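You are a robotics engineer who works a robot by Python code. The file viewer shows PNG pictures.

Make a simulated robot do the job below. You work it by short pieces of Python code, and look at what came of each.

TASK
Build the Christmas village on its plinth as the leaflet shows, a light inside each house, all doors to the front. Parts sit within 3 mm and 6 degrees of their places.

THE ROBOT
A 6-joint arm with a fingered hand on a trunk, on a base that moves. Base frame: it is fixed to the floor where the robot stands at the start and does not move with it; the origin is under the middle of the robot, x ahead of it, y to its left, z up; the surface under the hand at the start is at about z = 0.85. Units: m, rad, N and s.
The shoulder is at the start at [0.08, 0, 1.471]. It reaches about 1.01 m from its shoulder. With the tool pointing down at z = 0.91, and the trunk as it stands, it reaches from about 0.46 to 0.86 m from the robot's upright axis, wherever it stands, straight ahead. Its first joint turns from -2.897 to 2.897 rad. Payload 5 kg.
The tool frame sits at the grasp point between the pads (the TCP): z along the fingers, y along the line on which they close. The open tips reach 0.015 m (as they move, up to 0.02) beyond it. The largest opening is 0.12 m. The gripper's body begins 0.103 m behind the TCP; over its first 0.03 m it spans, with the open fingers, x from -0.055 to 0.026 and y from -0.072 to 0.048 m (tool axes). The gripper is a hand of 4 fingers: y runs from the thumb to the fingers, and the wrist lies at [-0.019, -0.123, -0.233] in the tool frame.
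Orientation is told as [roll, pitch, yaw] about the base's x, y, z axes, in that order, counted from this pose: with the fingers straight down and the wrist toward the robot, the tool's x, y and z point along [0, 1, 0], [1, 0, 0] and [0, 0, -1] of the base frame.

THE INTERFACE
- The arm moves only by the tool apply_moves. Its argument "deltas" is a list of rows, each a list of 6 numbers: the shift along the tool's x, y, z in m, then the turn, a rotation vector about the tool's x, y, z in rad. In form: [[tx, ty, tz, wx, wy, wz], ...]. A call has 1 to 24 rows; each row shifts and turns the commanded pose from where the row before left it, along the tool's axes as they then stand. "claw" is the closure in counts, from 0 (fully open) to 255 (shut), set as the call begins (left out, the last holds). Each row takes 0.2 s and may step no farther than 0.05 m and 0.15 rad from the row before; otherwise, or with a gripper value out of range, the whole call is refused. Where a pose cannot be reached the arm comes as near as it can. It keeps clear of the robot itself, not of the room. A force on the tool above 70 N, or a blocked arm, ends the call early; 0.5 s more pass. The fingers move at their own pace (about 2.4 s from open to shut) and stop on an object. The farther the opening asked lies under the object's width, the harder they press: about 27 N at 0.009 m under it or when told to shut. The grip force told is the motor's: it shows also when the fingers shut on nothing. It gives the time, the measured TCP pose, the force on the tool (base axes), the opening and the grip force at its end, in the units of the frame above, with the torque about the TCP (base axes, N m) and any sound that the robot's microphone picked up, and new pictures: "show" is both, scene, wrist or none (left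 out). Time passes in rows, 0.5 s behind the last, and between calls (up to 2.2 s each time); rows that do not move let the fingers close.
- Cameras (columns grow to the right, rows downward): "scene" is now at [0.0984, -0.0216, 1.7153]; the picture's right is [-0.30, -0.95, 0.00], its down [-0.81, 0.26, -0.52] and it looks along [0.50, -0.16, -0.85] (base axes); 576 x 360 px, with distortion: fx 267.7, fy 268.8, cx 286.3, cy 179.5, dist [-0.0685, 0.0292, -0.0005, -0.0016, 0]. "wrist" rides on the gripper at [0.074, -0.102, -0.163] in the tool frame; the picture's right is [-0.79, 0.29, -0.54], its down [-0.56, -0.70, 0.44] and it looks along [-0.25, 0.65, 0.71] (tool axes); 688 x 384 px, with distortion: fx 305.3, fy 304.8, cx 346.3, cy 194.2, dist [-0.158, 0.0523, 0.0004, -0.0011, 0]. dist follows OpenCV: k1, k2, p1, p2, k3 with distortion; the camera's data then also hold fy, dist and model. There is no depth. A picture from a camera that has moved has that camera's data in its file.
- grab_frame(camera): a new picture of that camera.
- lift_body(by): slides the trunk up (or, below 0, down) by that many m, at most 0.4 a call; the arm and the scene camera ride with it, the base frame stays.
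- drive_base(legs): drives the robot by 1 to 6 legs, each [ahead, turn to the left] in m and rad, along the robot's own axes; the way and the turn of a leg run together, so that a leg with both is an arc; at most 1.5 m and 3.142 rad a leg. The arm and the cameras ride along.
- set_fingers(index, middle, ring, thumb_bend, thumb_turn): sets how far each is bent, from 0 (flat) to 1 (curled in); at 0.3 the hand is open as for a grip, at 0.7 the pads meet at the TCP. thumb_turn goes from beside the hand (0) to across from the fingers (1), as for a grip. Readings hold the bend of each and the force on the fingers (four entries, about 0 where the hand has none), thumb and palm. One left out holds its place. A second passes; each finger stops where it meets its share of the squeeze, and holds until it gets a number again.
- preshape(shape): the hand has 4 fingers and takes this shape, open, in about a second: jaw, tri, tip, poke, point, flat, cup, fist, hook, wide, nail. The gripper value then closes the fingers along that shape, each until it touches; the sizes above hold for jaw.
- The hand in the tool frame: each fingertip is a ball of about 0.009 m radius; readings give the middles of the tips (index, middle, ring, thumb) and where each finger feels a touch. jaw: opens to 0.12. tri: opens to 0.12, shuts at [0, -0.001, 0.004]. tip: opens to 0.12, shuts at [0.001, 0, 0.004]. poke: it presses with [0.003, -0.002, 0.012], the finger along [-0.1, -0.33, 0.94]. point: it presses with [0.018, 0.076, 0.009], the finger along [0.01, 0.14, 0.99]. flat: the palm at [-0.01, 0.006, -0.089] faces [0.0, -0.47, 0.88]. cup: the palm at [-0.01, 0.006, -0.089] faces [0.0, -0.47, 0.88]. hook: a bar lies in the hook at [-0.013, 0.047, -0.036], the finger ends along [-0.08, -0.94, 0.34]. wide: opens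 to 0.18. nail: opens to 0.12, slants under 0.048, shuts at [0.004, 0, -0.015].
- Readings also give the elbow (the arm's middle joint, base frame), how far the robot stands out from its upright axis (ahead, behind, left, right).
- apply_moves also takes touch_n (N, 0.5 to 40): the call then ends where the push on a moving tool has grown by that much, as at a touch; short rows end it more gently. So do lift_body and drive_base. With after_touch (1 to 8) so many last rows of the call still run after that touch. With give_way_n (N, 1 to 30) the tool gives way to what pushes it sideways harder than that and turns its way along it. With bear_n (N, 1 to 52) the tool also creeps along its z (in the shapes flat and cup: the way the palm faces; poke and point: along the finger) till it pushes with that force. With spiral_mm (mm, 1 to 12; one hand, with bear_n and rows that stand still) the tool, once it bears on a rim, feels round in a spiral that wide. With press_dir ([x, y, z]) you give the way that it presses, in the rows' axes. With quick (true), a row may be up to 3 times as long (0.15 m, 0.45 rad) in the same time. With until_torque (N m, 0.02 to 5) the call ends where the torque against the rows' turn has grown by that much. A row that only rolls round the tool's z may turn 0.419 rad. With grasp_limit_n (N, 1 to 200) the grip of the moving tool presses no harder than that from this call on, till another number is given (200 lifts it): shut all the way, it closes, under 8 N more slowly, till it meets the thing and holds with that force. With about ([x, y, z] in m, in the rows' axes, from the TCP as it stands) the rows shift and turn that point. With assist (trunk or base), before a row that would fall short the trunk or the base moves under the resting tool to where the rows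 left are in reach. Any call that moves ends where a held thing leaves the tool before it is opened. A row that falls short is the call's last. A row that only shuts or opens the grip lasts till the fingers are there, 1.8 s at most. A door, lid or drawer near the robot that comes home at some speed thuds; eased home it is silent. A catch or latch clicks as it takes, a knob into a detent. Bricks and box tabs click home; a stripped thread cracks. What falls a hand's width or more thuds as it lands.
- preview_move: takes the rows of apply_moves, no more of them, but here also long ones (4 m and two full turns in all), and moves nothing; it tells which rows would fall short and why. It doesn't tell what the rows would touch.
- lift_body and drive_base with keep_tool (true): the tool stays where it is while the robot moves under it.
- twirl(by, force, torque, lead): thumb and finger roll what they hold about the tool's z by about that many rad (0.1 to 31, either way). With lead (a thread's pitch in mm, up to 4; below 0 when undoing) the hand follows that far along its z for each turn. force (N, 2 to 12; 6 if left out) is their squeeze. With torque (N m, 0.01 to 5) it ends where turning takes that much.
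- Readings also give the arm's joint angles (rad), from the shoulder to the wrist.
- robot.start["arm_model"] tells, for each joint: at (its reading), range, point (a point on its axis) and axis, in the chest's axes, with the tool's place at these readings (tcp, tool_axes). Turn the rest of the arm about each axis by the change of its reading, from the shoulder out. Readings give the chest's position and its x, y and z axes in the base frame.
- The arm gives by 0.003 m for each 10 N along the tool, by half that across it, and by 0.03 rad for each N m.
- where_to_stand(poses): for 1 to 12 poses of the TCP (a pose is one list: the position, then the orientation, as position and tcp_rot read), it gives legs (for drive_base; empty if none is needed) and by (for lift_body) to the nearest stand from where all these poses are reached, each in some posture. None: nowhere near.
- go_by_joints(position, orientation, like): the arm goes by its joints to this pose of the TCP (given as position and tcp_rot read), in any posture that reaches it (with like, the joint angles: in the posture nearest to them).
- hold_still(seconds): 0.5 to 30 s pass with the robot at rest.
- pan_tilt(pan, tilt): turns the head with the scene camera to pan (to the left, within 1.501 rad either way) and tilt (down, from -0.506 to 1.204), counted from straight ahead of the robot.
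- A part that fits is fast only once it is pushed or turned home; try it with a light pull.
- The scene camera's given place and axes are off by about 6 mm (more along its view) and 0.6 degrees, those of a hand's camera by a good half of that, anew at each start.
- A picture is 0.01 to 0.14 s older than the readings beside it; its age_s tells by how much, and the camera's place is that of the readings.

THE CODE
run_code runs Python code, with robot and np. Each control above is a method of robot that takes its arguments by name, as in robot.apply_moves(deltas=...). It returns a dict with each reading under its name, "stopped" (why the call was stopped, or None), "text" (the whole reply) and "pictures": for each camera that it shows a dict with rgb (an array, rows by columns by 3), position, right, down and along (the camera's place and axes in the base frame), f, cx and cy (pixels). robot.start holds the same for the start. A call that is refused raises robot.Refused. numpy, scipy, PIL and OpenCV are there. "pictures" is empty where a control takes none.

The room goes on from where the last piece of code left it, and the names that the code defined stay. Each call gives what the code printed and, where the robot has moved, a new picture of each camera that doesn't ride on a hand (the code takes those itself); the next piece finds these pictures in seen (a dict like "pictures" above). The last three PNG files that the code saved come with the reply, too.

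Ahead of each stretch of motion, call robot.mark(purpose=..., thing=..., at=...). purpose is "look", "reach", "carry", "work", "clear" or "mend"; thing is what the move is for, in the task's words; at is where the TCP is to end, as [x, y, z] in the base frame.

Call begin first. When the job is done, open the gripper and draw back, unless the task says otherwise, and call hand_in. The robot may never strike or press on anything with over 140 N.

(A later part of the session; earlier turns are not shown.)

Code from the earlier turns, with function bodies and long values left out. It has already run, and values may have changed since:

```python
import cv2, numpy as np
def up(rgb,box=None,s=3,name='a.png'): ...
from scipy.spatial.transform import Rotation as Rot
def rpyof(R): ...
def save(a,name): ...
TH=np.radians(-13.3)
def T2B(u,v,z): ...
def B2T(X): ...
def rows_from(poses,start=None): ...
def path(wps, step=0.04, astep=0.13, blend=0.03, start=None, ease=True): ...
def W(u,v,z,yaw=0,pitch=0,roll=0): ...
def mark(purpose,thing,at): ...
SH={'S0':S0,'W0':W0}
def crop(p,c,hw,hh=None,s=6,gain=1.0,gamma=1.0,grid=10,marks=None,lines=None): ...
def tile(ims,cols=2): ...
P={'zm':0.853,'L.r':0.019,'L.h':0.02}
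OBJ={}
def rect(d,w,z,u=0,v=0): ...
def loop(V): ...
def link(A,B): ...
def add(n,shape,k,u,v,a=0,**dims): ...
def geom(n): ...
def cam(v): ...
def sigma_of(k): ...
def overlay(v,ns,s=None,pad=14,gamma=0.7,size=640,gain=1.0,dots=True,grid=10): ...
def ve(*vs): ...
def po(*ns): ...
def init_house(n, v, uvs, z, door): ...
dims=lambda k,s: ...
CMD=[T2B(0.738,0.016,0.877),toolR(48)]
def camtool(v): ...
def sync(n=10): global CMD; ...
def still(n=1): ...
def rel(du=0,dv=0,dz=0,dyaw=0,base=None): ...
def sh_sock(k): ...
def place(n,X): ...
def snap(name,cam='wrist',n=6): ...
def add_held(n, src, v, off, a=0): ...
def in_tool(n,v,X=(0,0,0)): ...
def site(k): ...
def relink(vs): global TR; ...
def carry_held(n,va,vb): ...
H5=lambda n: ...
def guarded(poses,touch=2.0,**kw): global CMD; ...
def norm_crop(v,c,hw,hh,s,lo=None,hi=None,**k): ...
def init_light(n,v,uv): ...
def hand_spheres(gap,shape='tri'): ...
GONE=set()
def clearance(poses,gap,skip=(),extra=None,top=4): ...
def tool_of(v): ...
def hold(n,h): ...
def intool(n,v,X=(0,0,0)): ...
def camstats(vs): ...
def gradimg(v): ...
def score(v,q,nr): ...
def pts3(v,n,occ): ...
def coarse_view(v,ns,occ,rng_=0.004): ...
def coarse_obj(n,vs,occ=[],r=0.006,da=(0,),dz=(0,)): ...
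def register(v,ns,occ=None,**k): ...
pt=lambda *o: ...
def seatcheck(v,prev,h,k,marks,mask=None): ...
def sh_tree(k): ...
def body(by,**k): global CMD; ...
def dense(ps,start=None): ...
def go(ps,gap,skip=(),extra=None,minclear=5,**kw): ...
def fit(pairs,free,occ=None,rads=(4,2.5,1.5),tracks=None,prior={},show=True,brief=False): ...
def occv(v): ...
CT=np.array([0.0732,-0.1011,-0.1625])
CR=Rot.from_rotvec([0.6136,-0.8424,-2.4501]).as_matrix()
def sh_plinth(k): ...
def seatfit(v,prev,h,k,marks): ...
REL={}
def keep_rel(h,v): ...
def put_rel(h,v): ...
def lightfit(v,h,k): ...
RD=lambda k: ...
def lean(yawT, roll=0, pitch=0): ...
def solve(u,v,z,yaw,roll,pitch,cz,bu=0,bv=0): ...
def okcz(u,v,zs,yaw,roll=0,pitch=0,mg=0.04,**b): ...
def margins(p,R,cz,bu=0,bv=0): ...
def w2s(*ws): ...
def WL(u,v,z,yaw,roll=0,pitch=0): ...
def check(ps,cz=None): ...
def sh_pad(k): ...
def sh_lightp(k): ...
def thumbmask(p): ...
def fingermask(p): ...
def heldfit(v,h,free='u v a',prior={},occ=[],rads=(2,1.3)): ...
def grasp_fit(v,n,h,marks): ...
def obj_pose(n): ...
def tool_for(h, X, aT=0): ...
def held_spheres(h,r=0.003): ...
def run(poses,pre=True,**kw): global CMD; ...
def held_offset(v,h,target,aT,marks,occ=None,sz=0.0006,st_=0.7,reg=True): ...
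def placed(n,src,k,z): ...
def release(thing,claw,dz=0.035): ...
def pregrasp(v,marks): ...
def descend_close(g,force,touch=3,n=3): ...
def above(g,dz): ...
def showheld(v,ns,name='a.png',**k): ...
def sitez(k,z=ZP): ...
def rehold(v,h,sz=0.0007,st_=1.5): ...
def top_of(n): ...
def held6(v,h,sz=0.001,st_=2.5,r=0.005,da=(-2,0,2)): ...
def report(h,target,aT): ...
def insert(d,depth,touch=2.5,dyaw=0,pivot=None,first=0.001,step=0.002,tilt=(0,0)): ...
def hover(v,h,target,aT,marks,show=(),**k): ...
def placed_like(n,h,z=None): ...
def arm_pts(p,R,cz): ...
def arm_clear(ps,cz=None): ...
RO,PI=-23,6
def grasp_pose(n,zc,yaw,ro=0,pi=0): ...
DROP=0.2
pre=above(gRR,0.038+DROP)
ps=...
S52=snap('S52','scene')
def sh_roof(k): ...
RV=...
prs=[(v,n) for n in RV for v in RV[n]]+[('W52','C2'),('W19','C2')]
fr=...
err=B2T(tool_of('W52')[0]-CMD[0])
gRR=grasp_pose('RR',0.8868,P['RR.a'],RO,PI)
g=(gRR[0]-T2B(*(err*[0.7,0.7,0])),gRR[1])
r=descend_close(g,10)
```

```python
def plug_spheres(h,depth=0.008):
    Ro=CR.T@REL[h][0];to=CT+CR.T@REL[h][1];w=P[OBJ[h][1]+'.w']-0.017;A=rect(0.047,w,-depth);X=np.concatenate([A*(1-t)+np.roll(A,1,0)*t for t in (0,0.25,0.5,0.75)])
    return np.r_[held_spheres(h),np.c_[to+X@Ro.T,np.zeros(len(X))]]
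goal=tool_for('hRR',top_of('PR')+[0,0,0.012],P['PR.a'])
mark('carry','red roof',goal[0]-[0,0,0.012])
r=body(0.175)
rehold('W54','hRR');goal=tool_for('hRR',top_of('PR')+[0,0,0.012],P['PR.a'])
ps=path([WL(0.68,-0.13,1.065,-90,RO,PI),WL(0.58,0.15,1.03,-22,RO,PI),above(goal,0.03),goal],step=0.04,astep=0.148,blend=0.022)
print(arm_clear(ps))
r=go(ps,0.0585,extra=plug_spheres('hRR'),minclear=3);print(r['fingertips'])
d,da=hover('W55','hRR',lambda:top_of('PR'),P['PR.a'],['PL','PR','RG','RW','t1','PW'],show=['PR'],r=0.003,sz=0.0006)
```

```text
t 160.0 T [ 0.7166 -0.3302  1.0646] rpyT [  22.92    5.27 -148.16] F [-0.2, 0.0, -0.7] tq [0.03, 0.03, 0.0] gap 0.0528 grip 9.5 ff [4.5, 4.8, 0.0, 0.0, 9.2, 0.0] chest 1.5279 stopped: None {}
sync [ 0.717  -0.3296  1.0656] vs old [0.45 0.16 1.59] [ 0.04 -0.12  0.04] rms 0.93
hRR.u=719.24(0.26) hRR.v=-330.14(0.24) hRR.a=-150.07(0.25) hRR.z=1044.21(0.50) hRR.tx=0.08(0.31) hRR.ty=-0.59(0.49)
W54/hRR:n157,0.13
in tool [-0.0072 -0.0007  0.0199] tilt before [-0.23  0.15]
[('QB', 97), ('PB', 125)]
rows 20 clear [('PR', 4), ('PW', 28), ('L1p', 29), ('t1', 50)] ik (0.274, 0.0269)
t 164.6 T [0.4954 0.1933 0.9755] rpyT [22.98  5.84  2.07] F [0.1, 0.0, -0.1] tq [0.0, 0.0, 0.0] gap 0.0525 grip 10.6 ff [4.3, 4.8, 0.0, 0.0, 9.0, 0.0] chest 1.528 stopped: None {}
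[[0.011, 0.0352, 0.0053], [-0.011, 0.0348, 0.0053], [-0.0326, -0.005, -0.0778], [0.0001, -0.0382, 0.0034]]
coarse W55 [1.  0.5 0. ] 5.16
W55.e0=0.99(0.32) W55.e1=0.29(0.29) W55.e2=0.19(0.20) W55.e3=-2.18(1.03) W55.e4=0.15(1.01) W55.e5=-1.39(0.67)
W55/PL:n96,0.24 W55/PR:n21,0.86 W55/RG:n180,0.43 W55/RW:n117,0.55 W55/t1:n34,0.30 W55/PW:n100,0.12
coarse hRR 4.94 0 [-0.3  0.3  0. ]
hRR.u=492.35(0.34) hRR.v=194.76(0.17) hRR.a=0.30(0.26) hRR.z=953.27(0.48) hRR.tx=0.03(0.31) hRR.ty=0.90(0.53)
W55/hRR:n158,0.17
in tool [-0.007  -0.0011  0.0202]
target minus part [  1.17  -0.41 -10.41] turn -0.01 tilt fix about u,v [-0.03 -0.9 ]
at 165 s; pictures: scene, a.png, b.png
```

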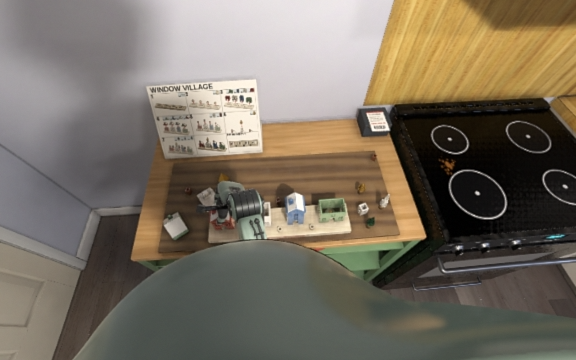

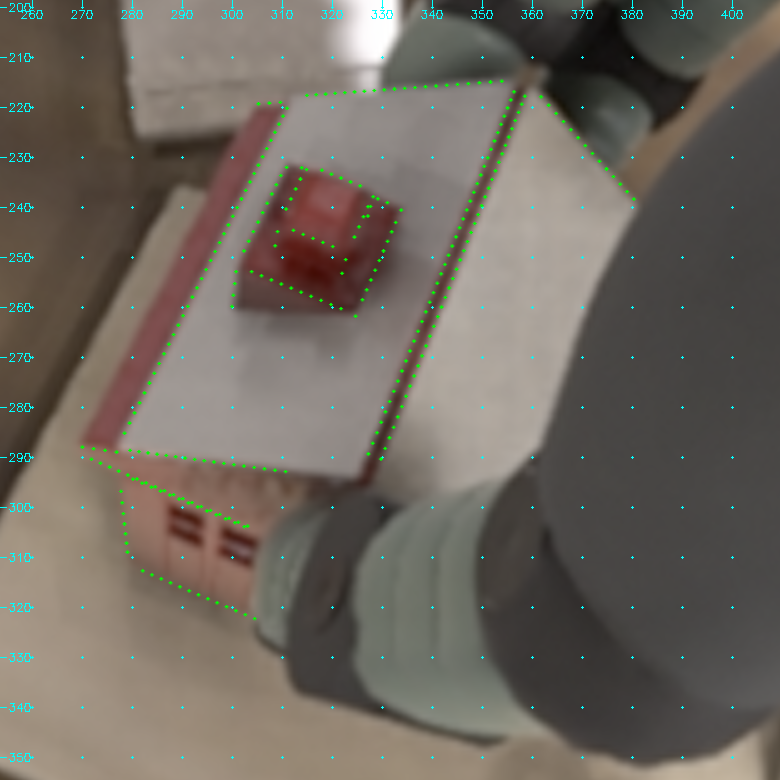

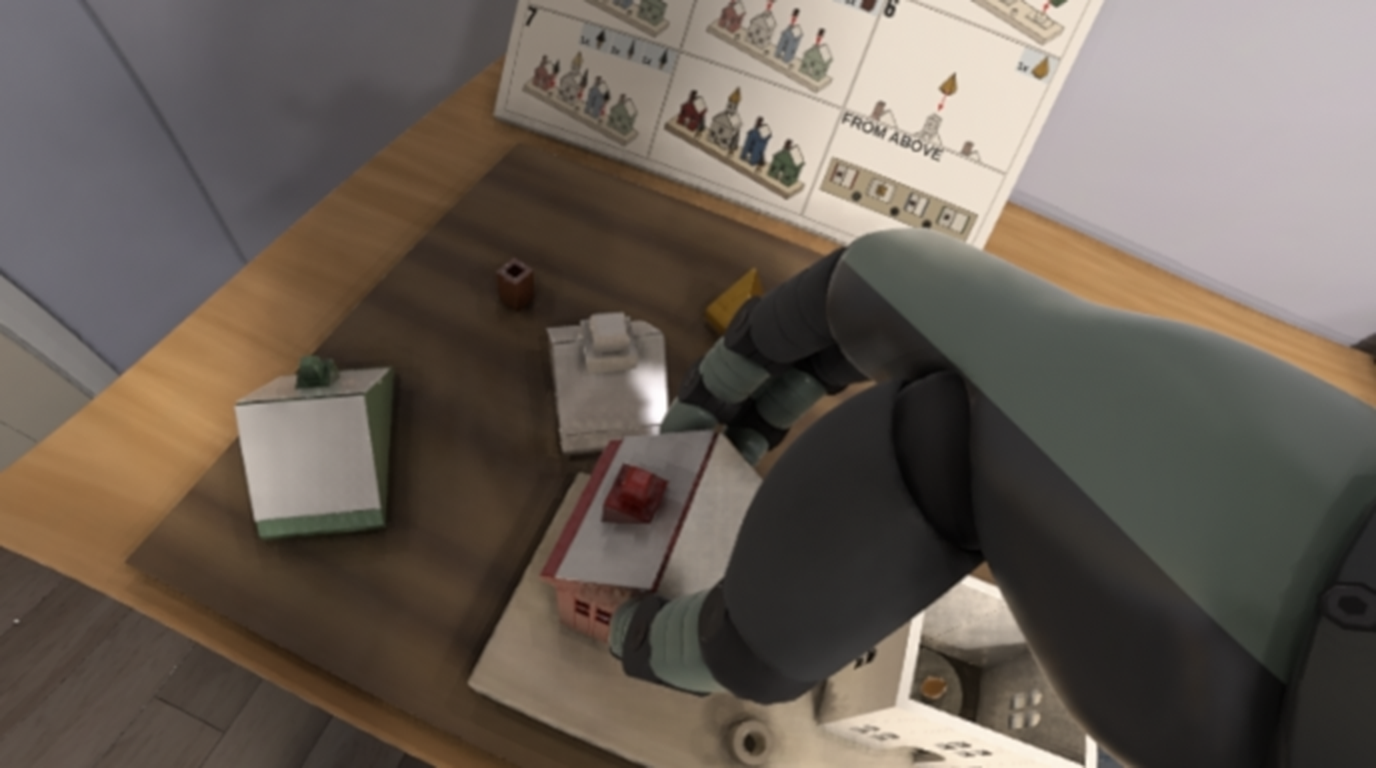

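```python
fit([(v,'PR') for v in ('W35','W38','W39','W44','W45','W49','W50','W51')]+[(v,'PW') for v in ('W40','W44','W45','W46','W49','W50','W51','W55')]+[(v,'PG') for v in ('W30','W49','W50','W51')],po('PR','PW','PG')+dims('HR','w'),rads=(2,1.3),occ=lambda v:['PR','PG']+(['PW'] if v!='W35' else [])+(['PB'] if int(v[1:])>=44 else []))
d,da=report('hRR',top_of('PR'),P['PR.a'])
r=insert(d,0.015,touch=4,first=0.0005,dyaw=da*0.7,pivot=obj_pose('hRR')[0])
d,da=hover('W56','hRR',lambda:top_of('PR'),P['PR.a'],['PL','RG','RW','t1','PW'],show=['PR'],r=0.002,sz=0.0006)
```

```text
PR.u=493.81(0.05) PR.v=194.19(0.06) PR.a=0.15(0.09) PW.u=493.66(0.03) PW.v=67.73(0.04) PW.a=-0.91(0.07) PG.u=492.34(0.06) PG.v=-181.60(0.09) PG.a=-0.25(0.11) HR.w=65.93(0.12)
W35/PR:n177,0.22 W38/PR:n93,0.33 W39/PR:n92,0.30 W44/PR:n99,0.28 W45/PR:n102,0.29 W49/PR:n180,0.16 W50/PR:n177,0.19 W51/PR:n171,0.18 W40/PW:n241,0.22 W44/PW:n110,0.14 W45/PW:n112,0.13 W46/PW:n130,0.12 W49/PW:n288,0.12 W50/PW:n303,0.18 W51/PW:n257,0.17 W55/PW:n100,0.13 W30/PG:n249,0.19 W49/PG:n95,0.17 W50/PG:n88,0.33 W51/PG:n71,0.30
target minus part [  1.46  -0.56 -10.41] turn -0.15 tilt fix about u,v [-0.03 -0.9 ]
t 167.0 T [0.4975 0.1937 0.9652] rpyT [22.98  5.79  1.96] F [0.5, -0.2, 0.2] tq [0.04, -0.04, -0.01] gap 0.0527 grip 10.0 ff [4.6, 4.6, 0.0, 0.0, 9.5, 0.1] chest 1.527 stopped: stopped in row 9: the force on the tool changed by as much as was asked; the commanded pose now lies on the row's line, as far along as the tool got {}
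sync [0.4981 0.193  0.9656] vs old [0.28 0.25 4.72] [-0.03  0.09  0.02] rms 0.9
[[0.0117, 0.0348, 0.0041], [-0.011, 0.0348, 0.0053], [-0.0326, -0.005, -0.0778], [0.0009, -0.0375, 0.0034]] [[0.0112, 0.028, 0.0047], [-0.0113, 0.0288, 0.0045], None, [0.0001, -0.0314, 0.0035]]
coarse W56 [1.  0.5 0. ] 5.35
W56.e0=1.11(0.31) W56.e1=0.17(0.28) W56.e2=-0.28(0.18) W56.e3=-1.57(1.01) W56.e4=-0.04(1.00) W56.e5=-1.16(0.66)
W56/PL:n96,0.17 W56/RG:n190,0.48 W56/RW:n115,0.42 W56/t1:n29,0.32 W56/PW:n100,0.12
coarse hRR 5.0 0 [-0.4  0.6  0. ]
hRR.u=494.74(0.35) hRR.v=194.40(0.17) hRR.a=-0.37(0.27) hRR.z=944.44(0.49) hRR.tx=-0.01(0.30) hRR.ty=0.94(0.53)
W56/hRR:n156,0.18
in tool [-0.0066 -0.0015  0.0202]
target minus part [-0.93 -0.21 -1.58] turn 0.52 tilt fix about u,v [ 0.   -0.94]
at 167 s; pictures: scene, a.png, b.png
```

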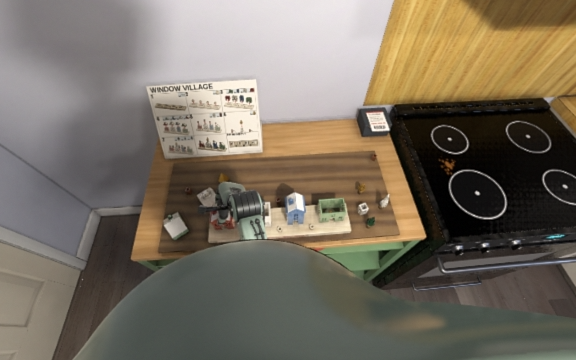

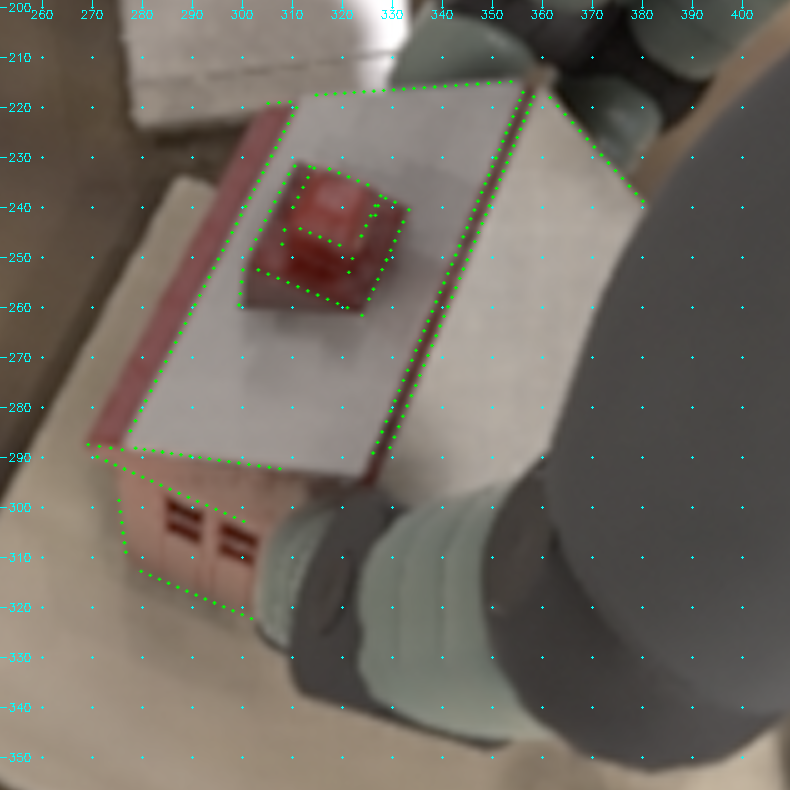

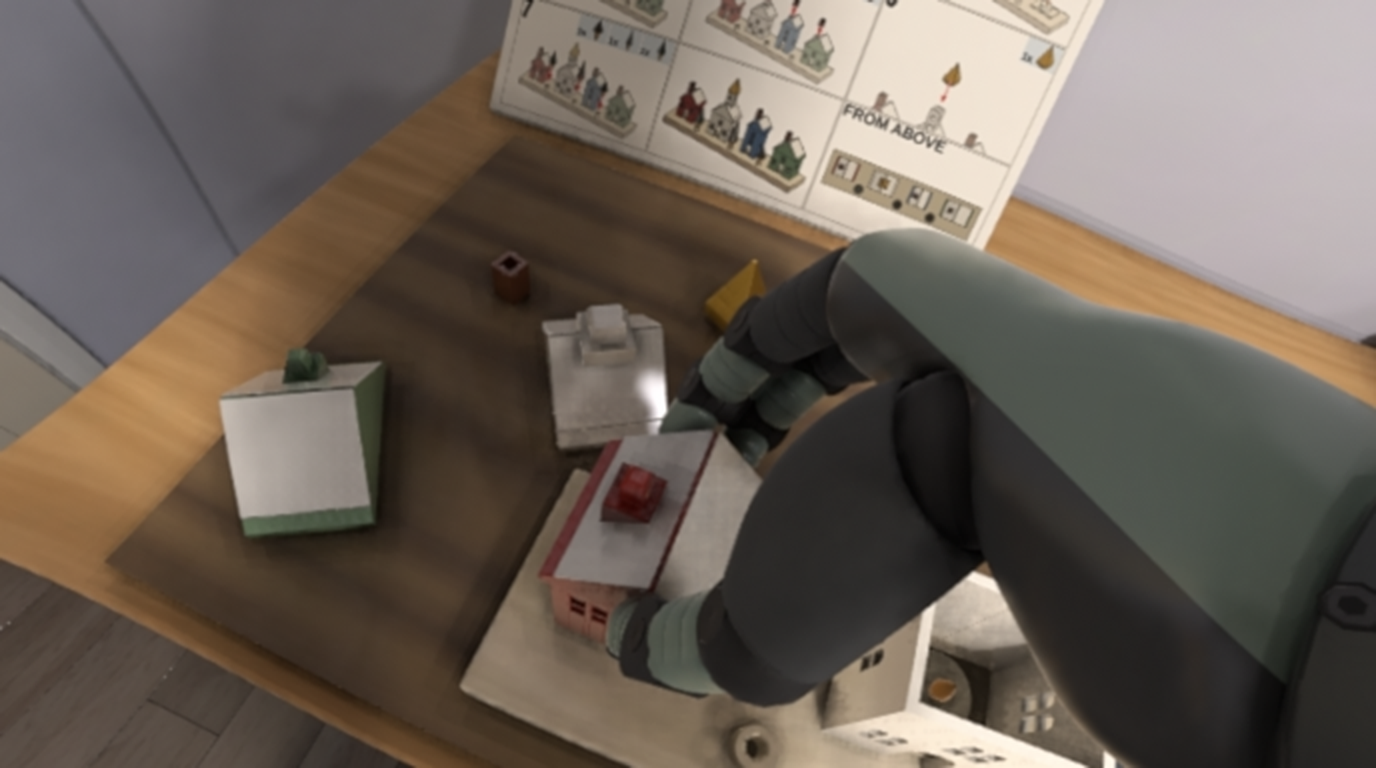

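```python
placed_like('QR','hRR',0.9433)
r=release('red roof',100,dz=0.04)
snap('W57');register('W57',['PL','RG','RW','t1','PW'])
fit([('W57','QR')],po('QR')+['QR.z'],rads=(2,1.3));print(B2T(top_of('PR')));save(overlay('W57',['QR','PR'],size=700),'c.png')
g=WL(P['RW.u'],P['RW.v'],0.942,P['RW.a']);print(check([g,above(g,-0.054)]))
ps=path([WL(0.53,0.215,1.035,-15,-16,4),WL(0.595,0.263,1.0,-50,-2),g],step=0.028,astep=0.145)
mark('reach','white roof',T2B(P['RW.u'],P['RW.v'],0.888))
r=go(ps,0.076,claw=94)
err=pregrasp('W58',['RW','SP','C3'])
```

```text
t 169.1 T [0.4988 0.1912 1.0049] rpyT [22.98  5.79  1.84] F [-0.8, -0.5, -0.2] tq [-0.02, 0.0, -0.01] gap 0.0729 grip 0.0 ff [0.1, 0.0, 0.1, 0.1, 0.0, 0.0] chest 1.527 stopped: None {}
coarse W57 [1.  0.5 1. ] 5.64
W57.e0=0.94(0.34) W57.e1=0.54(0.31) W57.e2=0.72(0.21) W57.e3=-0.61(1.04) W57.e4=1.49(0.96) W57.e5=0.63(0.65)
W57/PL:n84,0.20 W57/RG:n165,0.32 W57/RW:n129,0.42 W57/t1:n26,0.39 W57/PW:n107,0.18
QR.u=494.23(0.38) QR.v=194.64(0.10) QR.a=-0.25(0.34) QR.z=945.32(0.91)
W57/QR:n138,0.17
[0.4938053  0.1941948  0.94285803]
(0.304, 0.0626)
rows 10 clear [('RW', 14), ('QR', 15), ('PR', 35), ('C3', 39)] ik (0.261, 0.0932)
t 171.5 T [0.5983 0.2641 0.9413] rpyT [ -0.06  -0.11 -56.26] F [0.8, -0.2, 0.7] tq [-0.01, 0.02, 0.01] gap 0.0752 grip 0.1 ff [0.0, 0.0, 0.0, 0.1, 0.1, 0.0] chest 1.5278 stopped: None {}
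coarse W58 [0.5 0.  1. ] 4.01
W58.e0=0.53(0.31) W58.e1=-0.24(0.31) W58.e2=0.56(0.30) W58.e3=-0.13(1.18) W58.e4=1.09(1.22) W58.e5=0.59(1.19)
W58/RW:n202,0.18 W58/SP:n59,0.33 W58/C3:n48,0.20
tool error [-1.21 -2.82  0.38] [-0.2  -0.08 -0.01]
at 171 s; pictures: scene, c.png, a.png
```

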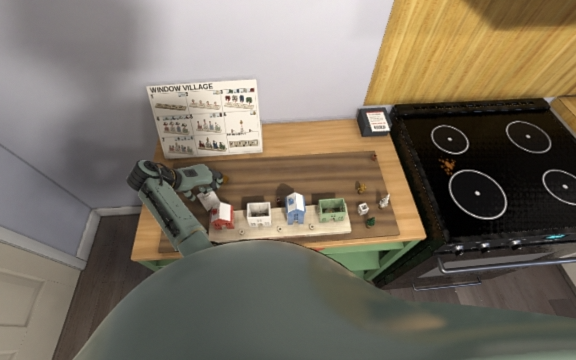

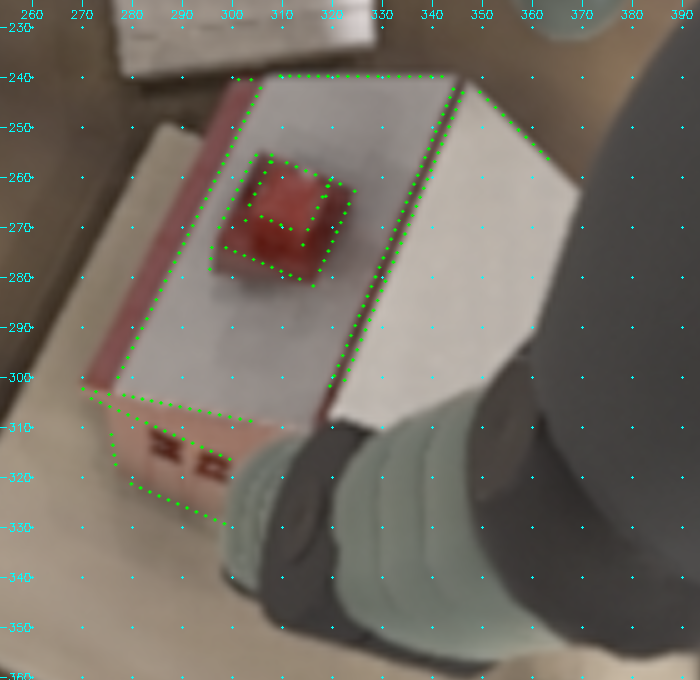

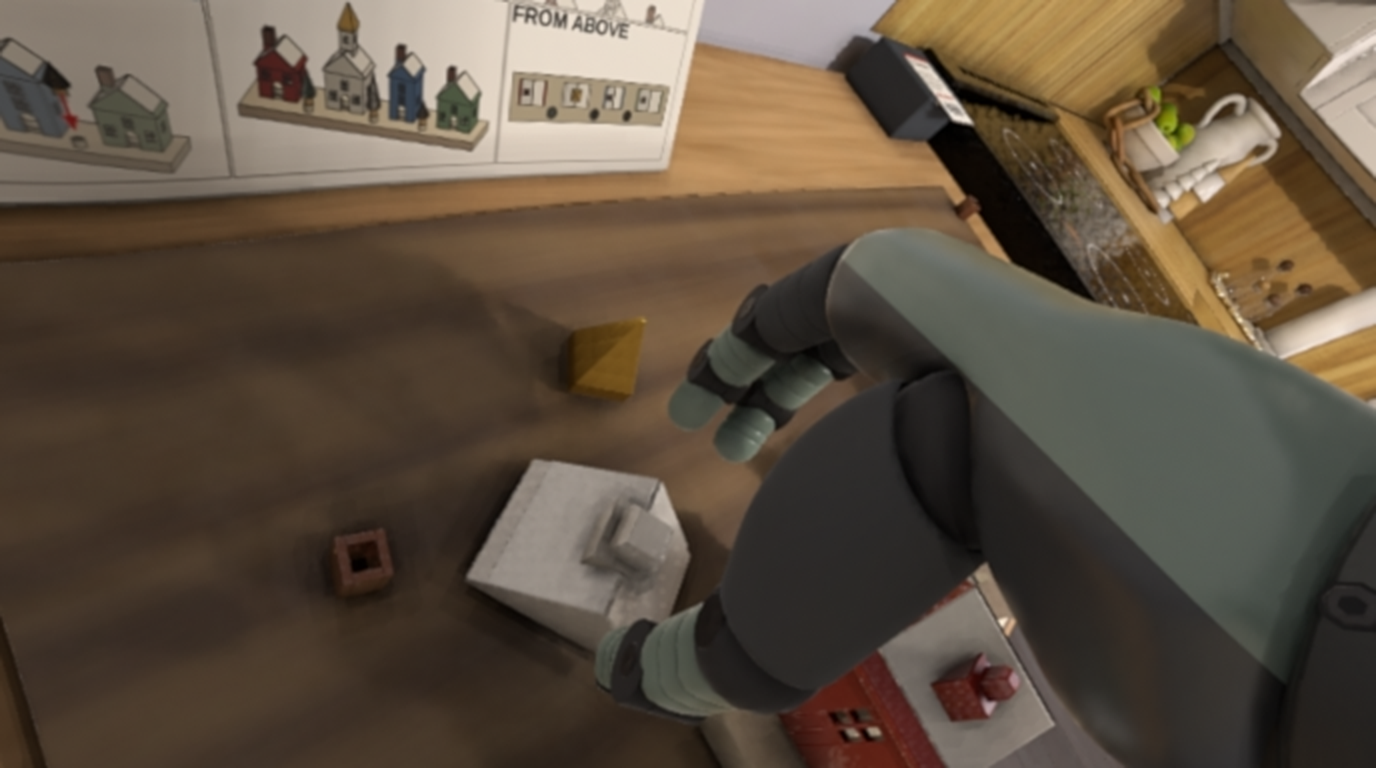

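```python
P['QR.tx']=P['QR.ty']=0.
fit([('W57','QR'),('W58','QR')],po('QR')+['QR.z','QR.tx','QR.ty'],rads=(3,2,1.3));save(overlay('W58',['QR','PR'],size=700),'c.png')
r=descend_close(WL(P['RW.u']-0.7*err[0],P['RW.v']-0.7*err[1],0.8905,P['RW.a']),10)
assert 0.049<r['finger_gap']<0.062
snap('W59');register('W59',['SP','C3','QR'],rng_=0.002);hold('RW','hRW');held6('W59','hRW',r=0.005);keep_rel('hRW','W59');showheld('W59',['hRW'],'a.png',pad=20)
```

```text
QR.u=494.53(0.21) QR.v=194.76(0.19) QR.a=-0.30(0.30) QR.z=944.25(0.14) QR.tx=0.07(0.35) QR.ty=-0.22(0.39)
W57/QR:n138,0.16 W58/QR:n127,0.54
t 174.0 T [0.5994 0.2671 0.89  ] rpyT [  0.06  -0.11 -56.14] F [0.1, 0.4, 0.1] tq [-0.02, 0.01, 0.0] gap 0.0752 grip 0.1 ff [0.0, 0.0, 0.0, 0.0, 0.0, 0.0] chest 1.5278 stopped: None {}
[[0.012, 0.0475, 0.0055], [-0.0109, 0.0475, 0.0047], [-0.0326, -0.0083, -0.0651], [0.0, -0.0482, 0.0047]] None
t 176.1 T [0.5992 0.267  0.8898] rpyT [  0.17  -0.06 -56.2 ] F [0.2, 0.0, -0.9] tq [-0.01, 0.0, -0.01] gap 0.0525 grip 9.7 ff [4.7, 4.6, 0.0, 0.1, 9.2, 0.0] chest 1.5278 stopped: None {}
[[0.0126, 0.0335, 0.0048], [-0.0114, 0.0348, 0.0036], [-0.0327, -0.0067, -0.0741], [0.0001, -0.0381, 0.0037]] [[0.0121, 0.027, 0.0055], [-0.0106, 0.0277, 0.0039], None, [-0.0002, -0.0307, 0.0034]]
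coarse W59 [2.  0.5 1. ] 3.25
W59.e0=1.66(0.29) W59.e1=0.13(0.23) W59.e2=0.18(0.25) W59.e3=-1.41(1.17) W59.e4=2.26(1.27) W59.e5=0.11(0.96)
W59/SP:n70,0.52 W59/C3:n60,0.24 W59/QR:n27,0.15
coarse hRW 4.98 0 [-2.   1.5  0. ]
hRW.u=596.44(0.18) hRW.v=266.37(0.35) hRW.a=-55.35(0.27) hRW.z=869.71(0.46) hRW.tx=-0.77(0.30) hRW.ty=-0.40(0.35)
W59/hRW:n165,0.22
in tool [-0.0018 -0.0026  0.0218]
at 176 s; pictures: scene, c.png, a.png
```

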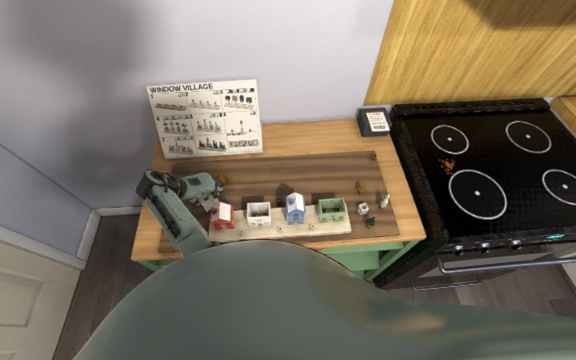

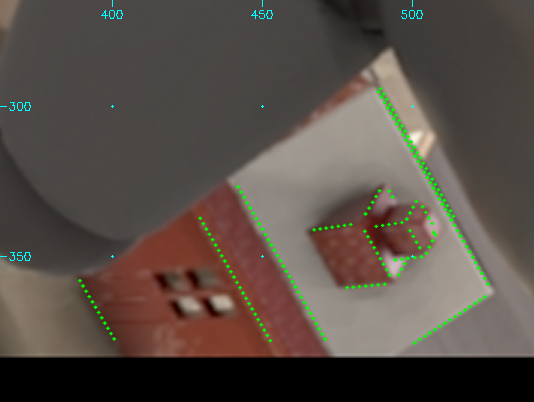

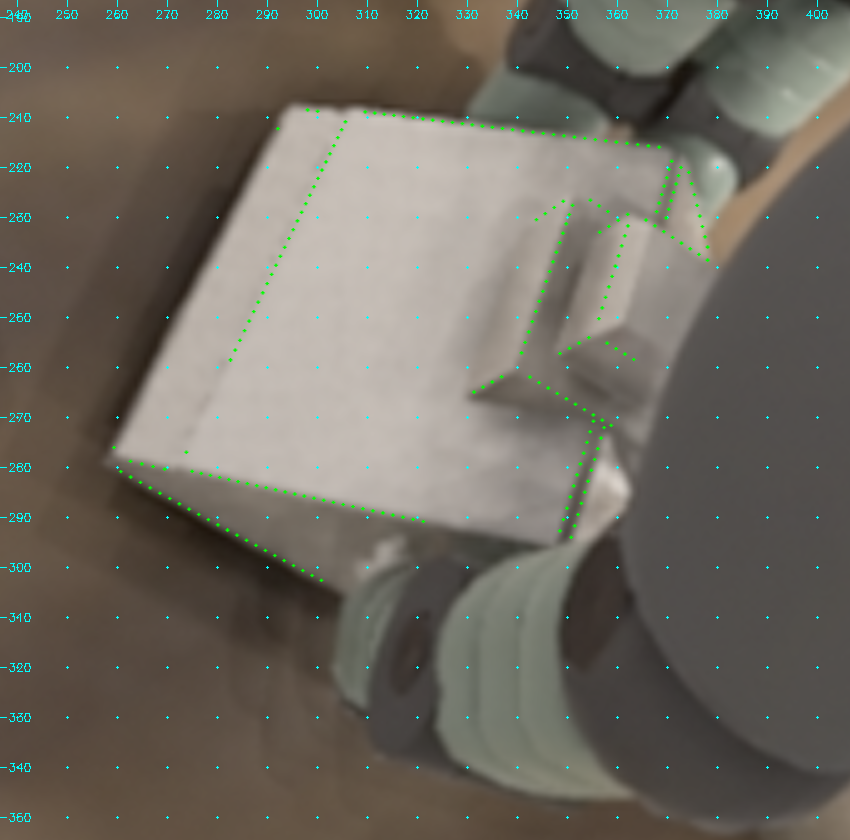

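```python
import inspect
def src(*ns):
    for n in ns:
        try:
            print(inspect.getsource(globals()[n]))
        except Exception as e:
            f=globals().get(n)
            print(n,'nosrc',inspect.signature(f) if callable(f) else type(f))
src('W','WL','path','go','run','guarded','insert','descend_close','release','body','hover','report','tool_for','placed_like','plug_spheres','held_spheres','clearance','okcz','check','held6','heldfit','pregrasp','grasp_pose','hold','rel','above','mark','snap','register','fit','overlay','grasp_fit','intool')
print({k:round(v,4) for k,v in P.items()})
print(OBJ.keys(),GONE)
```

```text
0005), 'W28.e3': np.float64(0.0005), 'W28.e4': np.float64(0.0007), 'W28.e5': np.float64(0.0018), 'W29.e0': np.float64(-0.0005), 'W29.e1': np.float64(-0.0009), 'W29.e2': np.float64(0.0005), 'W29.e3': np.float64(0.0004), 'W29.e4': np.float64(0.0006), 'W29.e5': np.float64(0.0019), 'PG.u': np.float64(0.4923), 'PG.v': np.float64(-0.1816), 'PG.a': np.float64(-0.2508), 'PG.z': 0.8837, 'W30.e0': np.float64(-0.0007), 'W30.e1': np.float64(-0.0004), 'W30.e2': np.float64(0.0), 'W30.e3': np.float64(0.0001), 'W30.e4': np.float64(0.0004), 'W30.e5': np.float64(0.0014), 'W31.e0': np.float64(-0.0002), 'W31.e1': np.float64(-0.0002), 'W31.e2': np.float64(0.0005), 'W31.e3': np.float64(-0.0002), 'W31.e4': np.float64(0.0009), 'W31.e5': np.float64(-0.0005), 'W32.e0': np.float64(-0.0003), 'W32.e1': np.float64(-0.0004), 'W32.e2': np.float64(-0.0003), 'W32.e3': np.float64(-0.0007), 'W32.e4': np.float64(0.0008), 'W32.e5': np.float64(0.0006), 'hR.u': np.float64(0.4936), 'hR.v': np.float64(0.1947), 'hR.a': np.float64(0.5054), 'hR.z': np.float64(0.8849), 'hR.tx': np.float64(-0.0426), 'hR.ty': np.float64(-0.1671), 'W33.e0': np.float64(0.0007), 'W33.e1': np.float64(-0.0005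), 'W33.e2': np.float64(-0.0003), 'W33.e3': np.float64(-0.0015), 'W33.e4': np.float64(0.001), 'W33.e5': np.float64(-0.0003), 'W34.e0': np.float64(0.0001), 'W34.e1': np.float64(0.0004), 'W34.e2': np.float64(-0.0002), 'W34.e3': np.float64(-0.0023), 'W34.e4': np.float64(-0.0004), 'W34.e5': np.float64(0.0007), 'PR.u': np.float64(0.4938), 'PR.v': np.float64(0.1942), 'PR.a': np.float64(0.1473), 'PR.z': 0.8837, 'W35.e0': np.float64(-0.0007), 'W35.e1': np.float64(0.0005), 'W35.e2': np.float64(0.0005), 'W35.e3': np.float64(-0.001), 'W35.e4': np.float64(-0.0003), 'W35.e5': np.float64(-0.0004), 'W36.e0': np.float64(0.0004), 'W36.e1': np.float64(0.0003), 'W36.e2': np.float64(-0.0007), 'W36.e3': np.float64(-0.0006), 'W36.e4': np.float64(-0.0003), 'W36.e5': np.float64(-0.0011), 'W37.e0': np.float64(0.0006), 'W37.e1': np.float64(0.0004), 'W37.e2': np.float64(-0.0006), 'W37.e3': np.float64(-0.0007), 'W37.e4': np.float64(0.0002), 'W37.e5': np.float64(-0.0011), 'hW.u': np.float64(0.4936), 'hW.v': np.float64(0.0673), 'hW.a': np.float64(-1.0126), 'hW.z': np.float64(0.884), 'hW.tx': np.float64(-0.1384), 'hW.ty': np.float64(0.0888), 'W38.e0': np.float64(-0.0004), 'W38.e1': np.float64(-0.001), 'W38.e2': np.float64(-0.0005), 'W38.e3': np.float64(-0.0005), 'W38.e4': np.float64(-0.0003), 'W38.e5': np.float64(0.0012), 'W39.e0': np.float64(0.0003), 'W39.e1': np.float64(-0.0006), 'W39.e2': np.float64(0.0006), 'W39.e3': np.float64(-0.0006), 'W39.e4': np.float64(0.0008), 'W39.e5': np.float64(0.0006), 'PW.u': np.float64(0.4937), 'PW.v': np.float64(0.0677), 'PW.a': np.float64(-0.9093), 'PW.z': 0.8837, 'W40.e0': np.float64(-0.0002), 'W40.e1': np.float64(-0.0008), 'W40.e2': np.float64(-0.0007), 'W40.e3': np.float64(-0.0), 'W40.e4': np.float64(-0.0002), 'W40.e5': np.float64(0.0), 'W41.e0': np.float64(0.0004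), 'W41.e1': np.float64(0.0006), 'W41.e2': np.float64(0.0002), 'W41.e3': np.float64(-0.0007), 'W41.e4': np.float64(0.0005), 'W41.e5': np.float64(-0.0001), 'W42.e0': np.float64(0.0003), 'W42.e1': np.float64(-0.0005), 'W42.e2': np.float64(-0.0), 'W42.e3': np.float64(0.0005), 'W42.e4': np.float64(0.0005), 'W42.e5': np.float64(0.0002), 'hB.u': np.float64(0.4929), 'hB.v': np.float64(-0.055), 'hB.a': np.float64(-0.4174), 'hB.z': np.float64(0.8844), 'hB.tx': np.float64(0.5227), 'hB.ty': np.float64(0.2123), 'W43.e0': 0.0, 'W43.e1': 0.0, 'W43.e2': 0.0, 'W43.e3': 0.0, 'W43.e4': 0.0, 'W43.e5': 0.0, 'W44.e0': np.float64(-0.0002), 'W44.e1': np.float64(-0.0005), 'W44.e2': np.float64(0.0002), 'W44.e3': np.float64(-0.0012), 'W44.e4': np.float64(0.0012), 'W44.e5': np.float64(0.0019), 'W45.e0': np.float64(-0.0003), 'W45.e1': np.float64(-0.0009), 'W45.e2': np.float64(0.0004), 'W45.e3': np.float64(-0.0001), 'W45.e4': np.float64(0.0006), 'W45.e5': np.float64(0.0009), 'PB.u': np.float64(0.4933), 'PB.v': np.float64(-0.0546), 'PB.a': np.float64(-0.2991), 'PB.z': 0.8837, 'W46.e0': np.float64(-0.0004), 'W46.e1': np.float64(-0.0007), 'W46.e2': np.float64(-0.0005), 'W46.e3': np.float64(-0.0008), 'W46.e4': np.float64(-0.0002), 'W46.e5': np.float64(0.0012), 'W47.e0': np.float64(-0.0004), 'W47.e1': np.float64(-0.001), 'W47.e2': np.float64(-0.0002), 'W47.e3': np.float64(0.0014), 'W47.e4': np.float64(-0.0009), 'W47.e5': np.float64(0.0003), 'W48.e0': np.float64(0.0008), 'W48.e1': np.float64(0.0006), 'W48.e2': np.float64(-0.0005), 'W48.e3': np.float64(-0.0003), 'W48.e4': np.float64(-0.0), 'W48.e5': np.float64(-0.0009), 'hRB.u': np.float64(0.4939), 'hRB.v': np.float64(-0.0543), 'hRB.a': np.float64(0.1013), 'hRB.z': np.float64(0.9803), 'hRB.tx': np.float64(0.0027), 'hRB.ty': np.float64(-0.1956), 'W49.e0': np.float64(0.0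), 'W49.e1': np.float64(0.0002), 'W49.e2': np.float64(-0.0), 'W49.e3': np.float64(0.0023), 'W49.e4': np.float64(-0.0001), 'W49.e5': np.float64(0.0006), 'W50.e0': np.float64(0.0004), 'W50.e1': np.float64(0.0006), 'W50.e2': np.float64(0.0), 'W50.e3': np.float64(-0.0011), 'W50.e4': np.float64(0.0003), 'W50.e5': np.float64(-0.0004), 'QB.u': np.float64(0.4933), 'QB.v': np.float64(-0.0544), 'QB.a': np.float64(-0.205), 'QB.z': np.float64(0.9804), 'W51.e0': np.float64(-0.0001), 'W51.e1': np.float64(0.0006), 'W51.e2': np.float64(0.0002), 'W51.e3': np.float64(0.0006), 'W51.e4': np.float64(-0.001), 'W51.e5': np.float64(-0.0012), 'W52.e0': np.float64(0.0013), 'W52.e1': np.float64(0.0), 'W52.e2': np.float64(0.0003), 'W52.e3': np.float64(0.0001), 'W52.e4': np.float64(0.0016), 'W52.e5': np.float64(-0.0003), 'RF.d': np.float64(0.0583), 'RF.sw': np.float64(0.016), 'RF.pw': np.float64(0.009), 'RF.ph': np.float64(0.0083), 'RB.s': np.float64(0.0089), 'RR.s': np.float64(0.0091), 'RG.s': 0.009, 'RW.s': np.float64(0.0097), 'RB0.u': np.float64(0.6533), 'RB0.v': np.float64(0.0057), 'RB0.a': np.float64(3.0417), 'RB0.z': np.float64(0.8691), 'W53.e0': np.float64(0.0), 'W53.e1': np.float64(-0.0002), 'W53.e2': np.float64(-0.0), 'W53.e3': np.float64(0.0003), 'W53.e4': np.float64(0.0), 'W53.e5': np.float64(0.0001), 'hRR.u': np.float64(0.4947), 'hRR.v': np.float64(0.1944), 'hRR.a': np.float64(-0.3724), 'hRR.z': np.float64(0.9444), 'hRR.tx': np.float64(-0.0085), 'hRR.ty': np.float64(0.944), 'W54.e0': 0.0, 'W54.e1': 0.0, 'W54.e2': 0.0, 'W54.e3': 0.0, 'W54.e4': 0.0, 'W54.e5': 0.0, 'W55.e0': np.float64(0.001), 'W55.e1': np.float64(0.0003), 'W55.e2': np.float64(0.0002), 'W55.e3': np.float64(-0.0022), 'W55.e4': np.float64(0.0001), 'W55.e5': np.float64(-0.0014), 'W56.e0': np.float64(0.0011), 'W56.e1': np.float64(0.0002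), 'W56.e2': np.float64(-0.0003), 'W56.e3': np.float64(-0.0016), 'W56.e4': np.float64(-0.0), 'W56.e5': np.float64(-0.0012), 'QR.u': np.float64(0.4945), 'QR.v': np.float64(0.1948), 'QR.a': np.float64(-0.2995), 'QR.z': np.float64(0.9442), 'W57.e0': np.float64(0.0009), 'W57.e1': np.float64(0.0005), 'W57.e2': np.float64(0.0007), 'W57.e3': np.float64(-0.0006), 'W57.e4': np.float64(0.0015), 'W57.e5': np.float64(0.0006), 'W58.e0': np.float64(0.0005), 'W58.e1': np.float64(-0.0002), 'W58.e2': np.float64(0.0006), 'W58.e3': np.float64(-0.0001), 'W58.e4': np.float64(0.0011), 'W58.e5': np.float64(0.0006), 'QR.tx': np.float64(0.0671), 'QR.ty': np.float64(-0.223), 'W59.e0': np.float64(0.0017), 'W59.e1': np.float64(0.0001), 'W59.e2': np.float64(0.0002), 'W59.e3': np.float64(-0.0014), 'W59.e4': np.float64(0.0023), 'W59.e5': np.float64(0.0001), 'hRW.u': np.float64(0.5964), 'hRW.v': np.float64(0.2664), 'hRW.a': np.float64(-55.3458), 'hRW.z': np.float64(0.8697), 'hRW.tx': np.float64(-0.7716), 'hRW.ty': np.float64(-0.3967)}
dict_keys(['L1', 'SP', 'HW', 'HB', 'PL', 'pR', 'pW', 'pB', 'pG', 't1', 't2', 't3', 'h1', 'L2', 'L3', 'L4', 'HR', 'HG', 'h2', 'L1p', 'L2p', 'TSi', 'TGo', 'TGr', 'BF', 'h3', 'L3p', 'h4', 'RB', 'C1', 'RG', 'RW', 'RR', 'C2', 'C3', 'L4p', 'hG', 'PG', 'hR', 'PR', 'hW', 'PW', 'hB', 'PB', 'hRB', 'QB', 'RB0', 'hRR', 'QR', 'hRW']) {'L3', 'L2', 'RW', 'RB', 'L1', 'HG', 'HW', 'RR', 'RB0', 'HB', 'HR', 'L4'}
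at 176 s; pictures: none, as the robot has not moved
```

```python
goal=tool_for('hRW',top_of('PW')+[0,0,0.012],P['PW.a']);print(B2T(goal[0]),np.degrees(rpyof(Rot.from_euler('z',-TH).as_matrix()@goal[1])))
w1=rel(dz=0.04);w2=W(0.575,0.17,1.005,-28);w3=above(goal,0.028)
ps=path([w1,w2,w3,goal],step=0.035,blend=0.025)
print(len(ps),clearance(dense(ps),0.0585,extra=plug_spheres('hRW')),check(ps),arm_clear(ps))
for p in ps: print(np.round(B2T(p[0]),3),clearance([p],0.0585,extra=plug_spheres('hRW'),top=2))
```

```text
[0.49644299 0.06905973 0.99471488] [ 0.903722    0.31629672 -1.79010308]
11 [('PW', 4), ('QR', 5), ('PR', 11), ('PL', 14)] (0.337, 0.0727) [('QR', 93), ('QB', 107)]
[0.599 0.267 0.909] [('PL', 16), ('C3', 24)]
[0.597 0.257 0.936] [('PL', 25), ('QR', 25)]
[0.591 0.235 0.955] [('QR', 14), ('PR', 16)]
[0.585 0.211 0.974] [('QR', 9), ('PR', 11)]
[0.579 0.187 0.992] [('QR', 10), ('PR', 20)]
[0.568 0.162 1.005] [('QR', 13), ('PW', 24)]
[0.549 0.136 1.011] [('QR', 11), ('PW', 21)]
[0.529 0.11  1.015] [('PW', 25), ('QR', 34)]
[0.509 0.085 1.019] [('PW', 29), ('PR', 47)]
[0.497 0.069 1.009] [('PW', 19), ('QB', 48)]
[0.496 0.069 0.995] [('PW', 4), ('PB', 47)]
at 176 s; pictures: none, as the robot has not moved
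```

```python
g=B2T(goal[0]);goal=W(g[0]-0.0003,g[1]-0.0003,g[2]+0.0005,-1.9)
w1=rel(dz=0.06);w2=W(0.585,0.185,1.02,-30);w3=above(goal,0.028)
ps=path([w1,w2,w3,goal],step=0.035,blend=0.025)
print(clearance(dense(ps[:-1]),0.0585,extra=plug_spheres('hRW')))
mark('carry','white roof',goal[0]-[0,0,0.012])
go(ps,0.0585,extra=plug_spheres('hRW'),minclear=3)
d,da=hover('W60','hRW',lambda:top_of('PW'),P['PW.a'],['PL','PW','PR','PB','QR','QB','t1','t2'],show=['PW'])
```

```text
[('QR', 12), ('PL', 16), ('PW', 18), ('PR', 18)]
rows 12 clear [('PW', 4), ('QR', 13), ('PL', 16), ('PR', 19)] ik (0.295, 0.0725)
t 179.0 T [0.4957 0.0694 0.994 ] rpyT [-0.06  0.   -1.83] F [1.0, 0.2, -0.2] tq [-0.03, 0.01, 0.01] gap 0.0526 grip 10.0 ff [5.2, 4.6, 0.1, 0.0, 9.9, 0.0] chest 1.5279 stopped: None {}
coarse W60 [-1.  0. -1.] 4.93
W60.e0=-1.01(0.20) W60.e1=-0.17(0.21) W60.e2=-0.84(0.13) W60.e3=-0.84(0.82) W60.e4=-1.33(0.70) W60.e5=-0.31(0.50)
W60/PL:n220,0.10 W60/PW:n97,0.31 W60/PR:n89,0.63 W60/PB:n42,0.24 W60/QR:n257,0.29 W60/QB:n119,0.46 W60/t1:n40,0.32 W60/t2:n36,0.31
coarse hRW 3.94 0 [-4.33680869e-15  5.00000000e-01  0.00000000e+00]
hRW.u=493.31(0.37) hRW.v=67.65(0.21) hRW.a=-2.09(0.33) hRW.z=972.86(0.47) hRW.tx=-1.81(0.32) hRW.ty=-0.84(0.35)
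W60/hRW:n169,0.27
in tool [-0.0014 -0.0027  0.0218]
target minus part [  0.35   0.08 -11.93] turn 1.18 tilt fix about u,v [1.84 0.77]
at 179 s; pictures: scene, a.png, b.png
```

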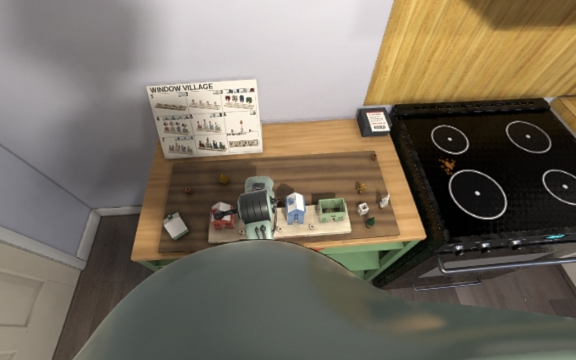

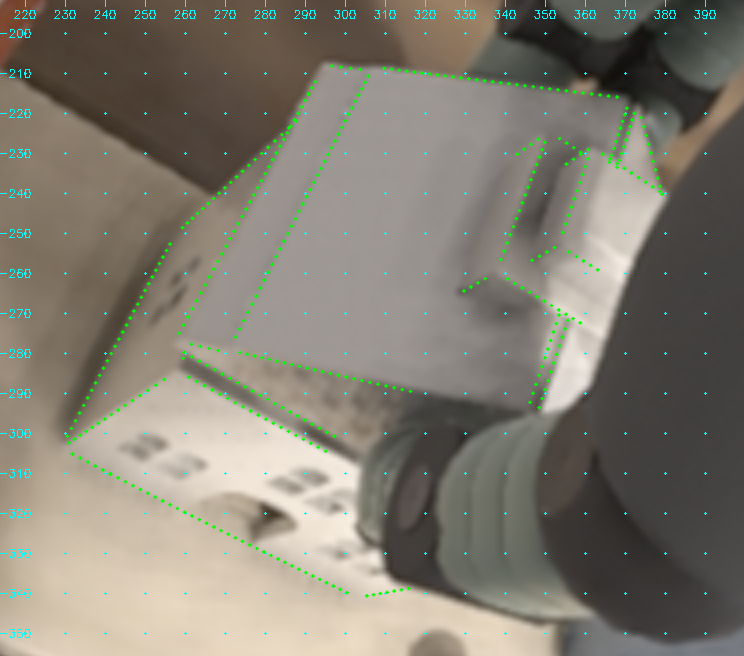

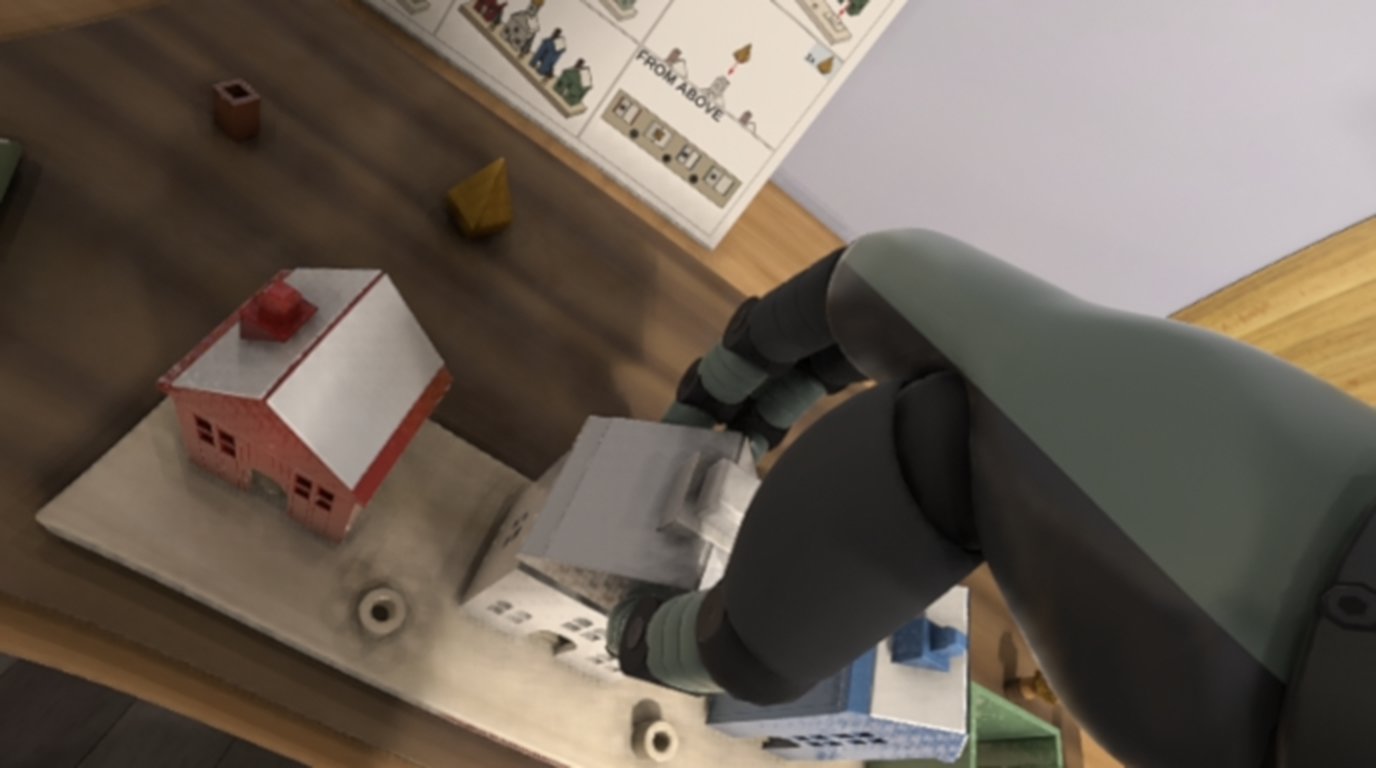

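```python
o,_=obj_pose('hRW')
r=insert(d,0.016,touch=4,dyaw=0.9,pivot=o,tilt=(0.6,0.2))
d,da=hover('W61','hRW',lambda:top_of('PW'),P['PW.a'],['PL','PW','PR','PB','QR','QB','t1','t2'],show=['PW'])
```

```text
t 181.3 T [0.4957 0.069  0.9831] rpyT [ 0.63  0.34 -0.97] F [0.0, -0.5, 0.6] tq [0.0, -0.03, 0.01] gap 0.0526 grip 10.1 ff [5.2, 4.9, 0.0, 0.0, 9.9, 0.0] chest 1.5286 stopped: stopped in row 9: the force on the tool changed by as much as was asked; the commanded pose now lies on the row's line, as far along as the tool got {}
sync [0.4965 0.0689 0.9832] vs old [-0.1   0.27  3.97] [0.04 0.06 0.01] rms 0.95
[[0.0126, 0.0335, 0.0048], [-0.011, 0.0341, 0.0043], [-0.033, -0.0046, -0.0782], [0.0008, -0.0382, 0.0024]] [[0.013, 0.0277, 0.0046], [-0.0106, 0.0273, 0.0036], None, [0.0012, -0.0298, 0.0028]]
coarse W61 [ 1.  -1.5 -1. ] 4.9
W61.e0=0.25(0.20) W61.e1=-1.28(0.20) W61.e2=-0.86(0.11) W61.e3=0.78(0.82) W61.e4=2.35(0.69) W61.e5=0.01(0.48)
W61/PL:n224,0.14 W61/PW:n63,0.32 W61/PR:n86,0.63 W61/PB:n34,0.24 W61/QR:n264,0.33 W61/QB:n126,0.28 W61/t1:n40,0.32 W61/t2:n34,0.25
coarse hRW 3.78 0 [-4.33680869e-15  5.00000000e-01  0.00000000e+00]
hRW.u=494.73(0.42) hRW.v=67.99(0.20) hRW.a=-0.99(0.33) hRW.z=961.65(0.50) hRW.tx=-0.66(0.32) hRW.ty=-1.04(0.36)
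W61/hRW:n167,0.30
in tool [-0.0014 -0.002   0.0223]
target minus part [-1.07 -0.26 -0.73] turn 0.08 tilt fix about u,v [0.68 1.03]
at 181 s; pictures: scene, a.png, b.png
```

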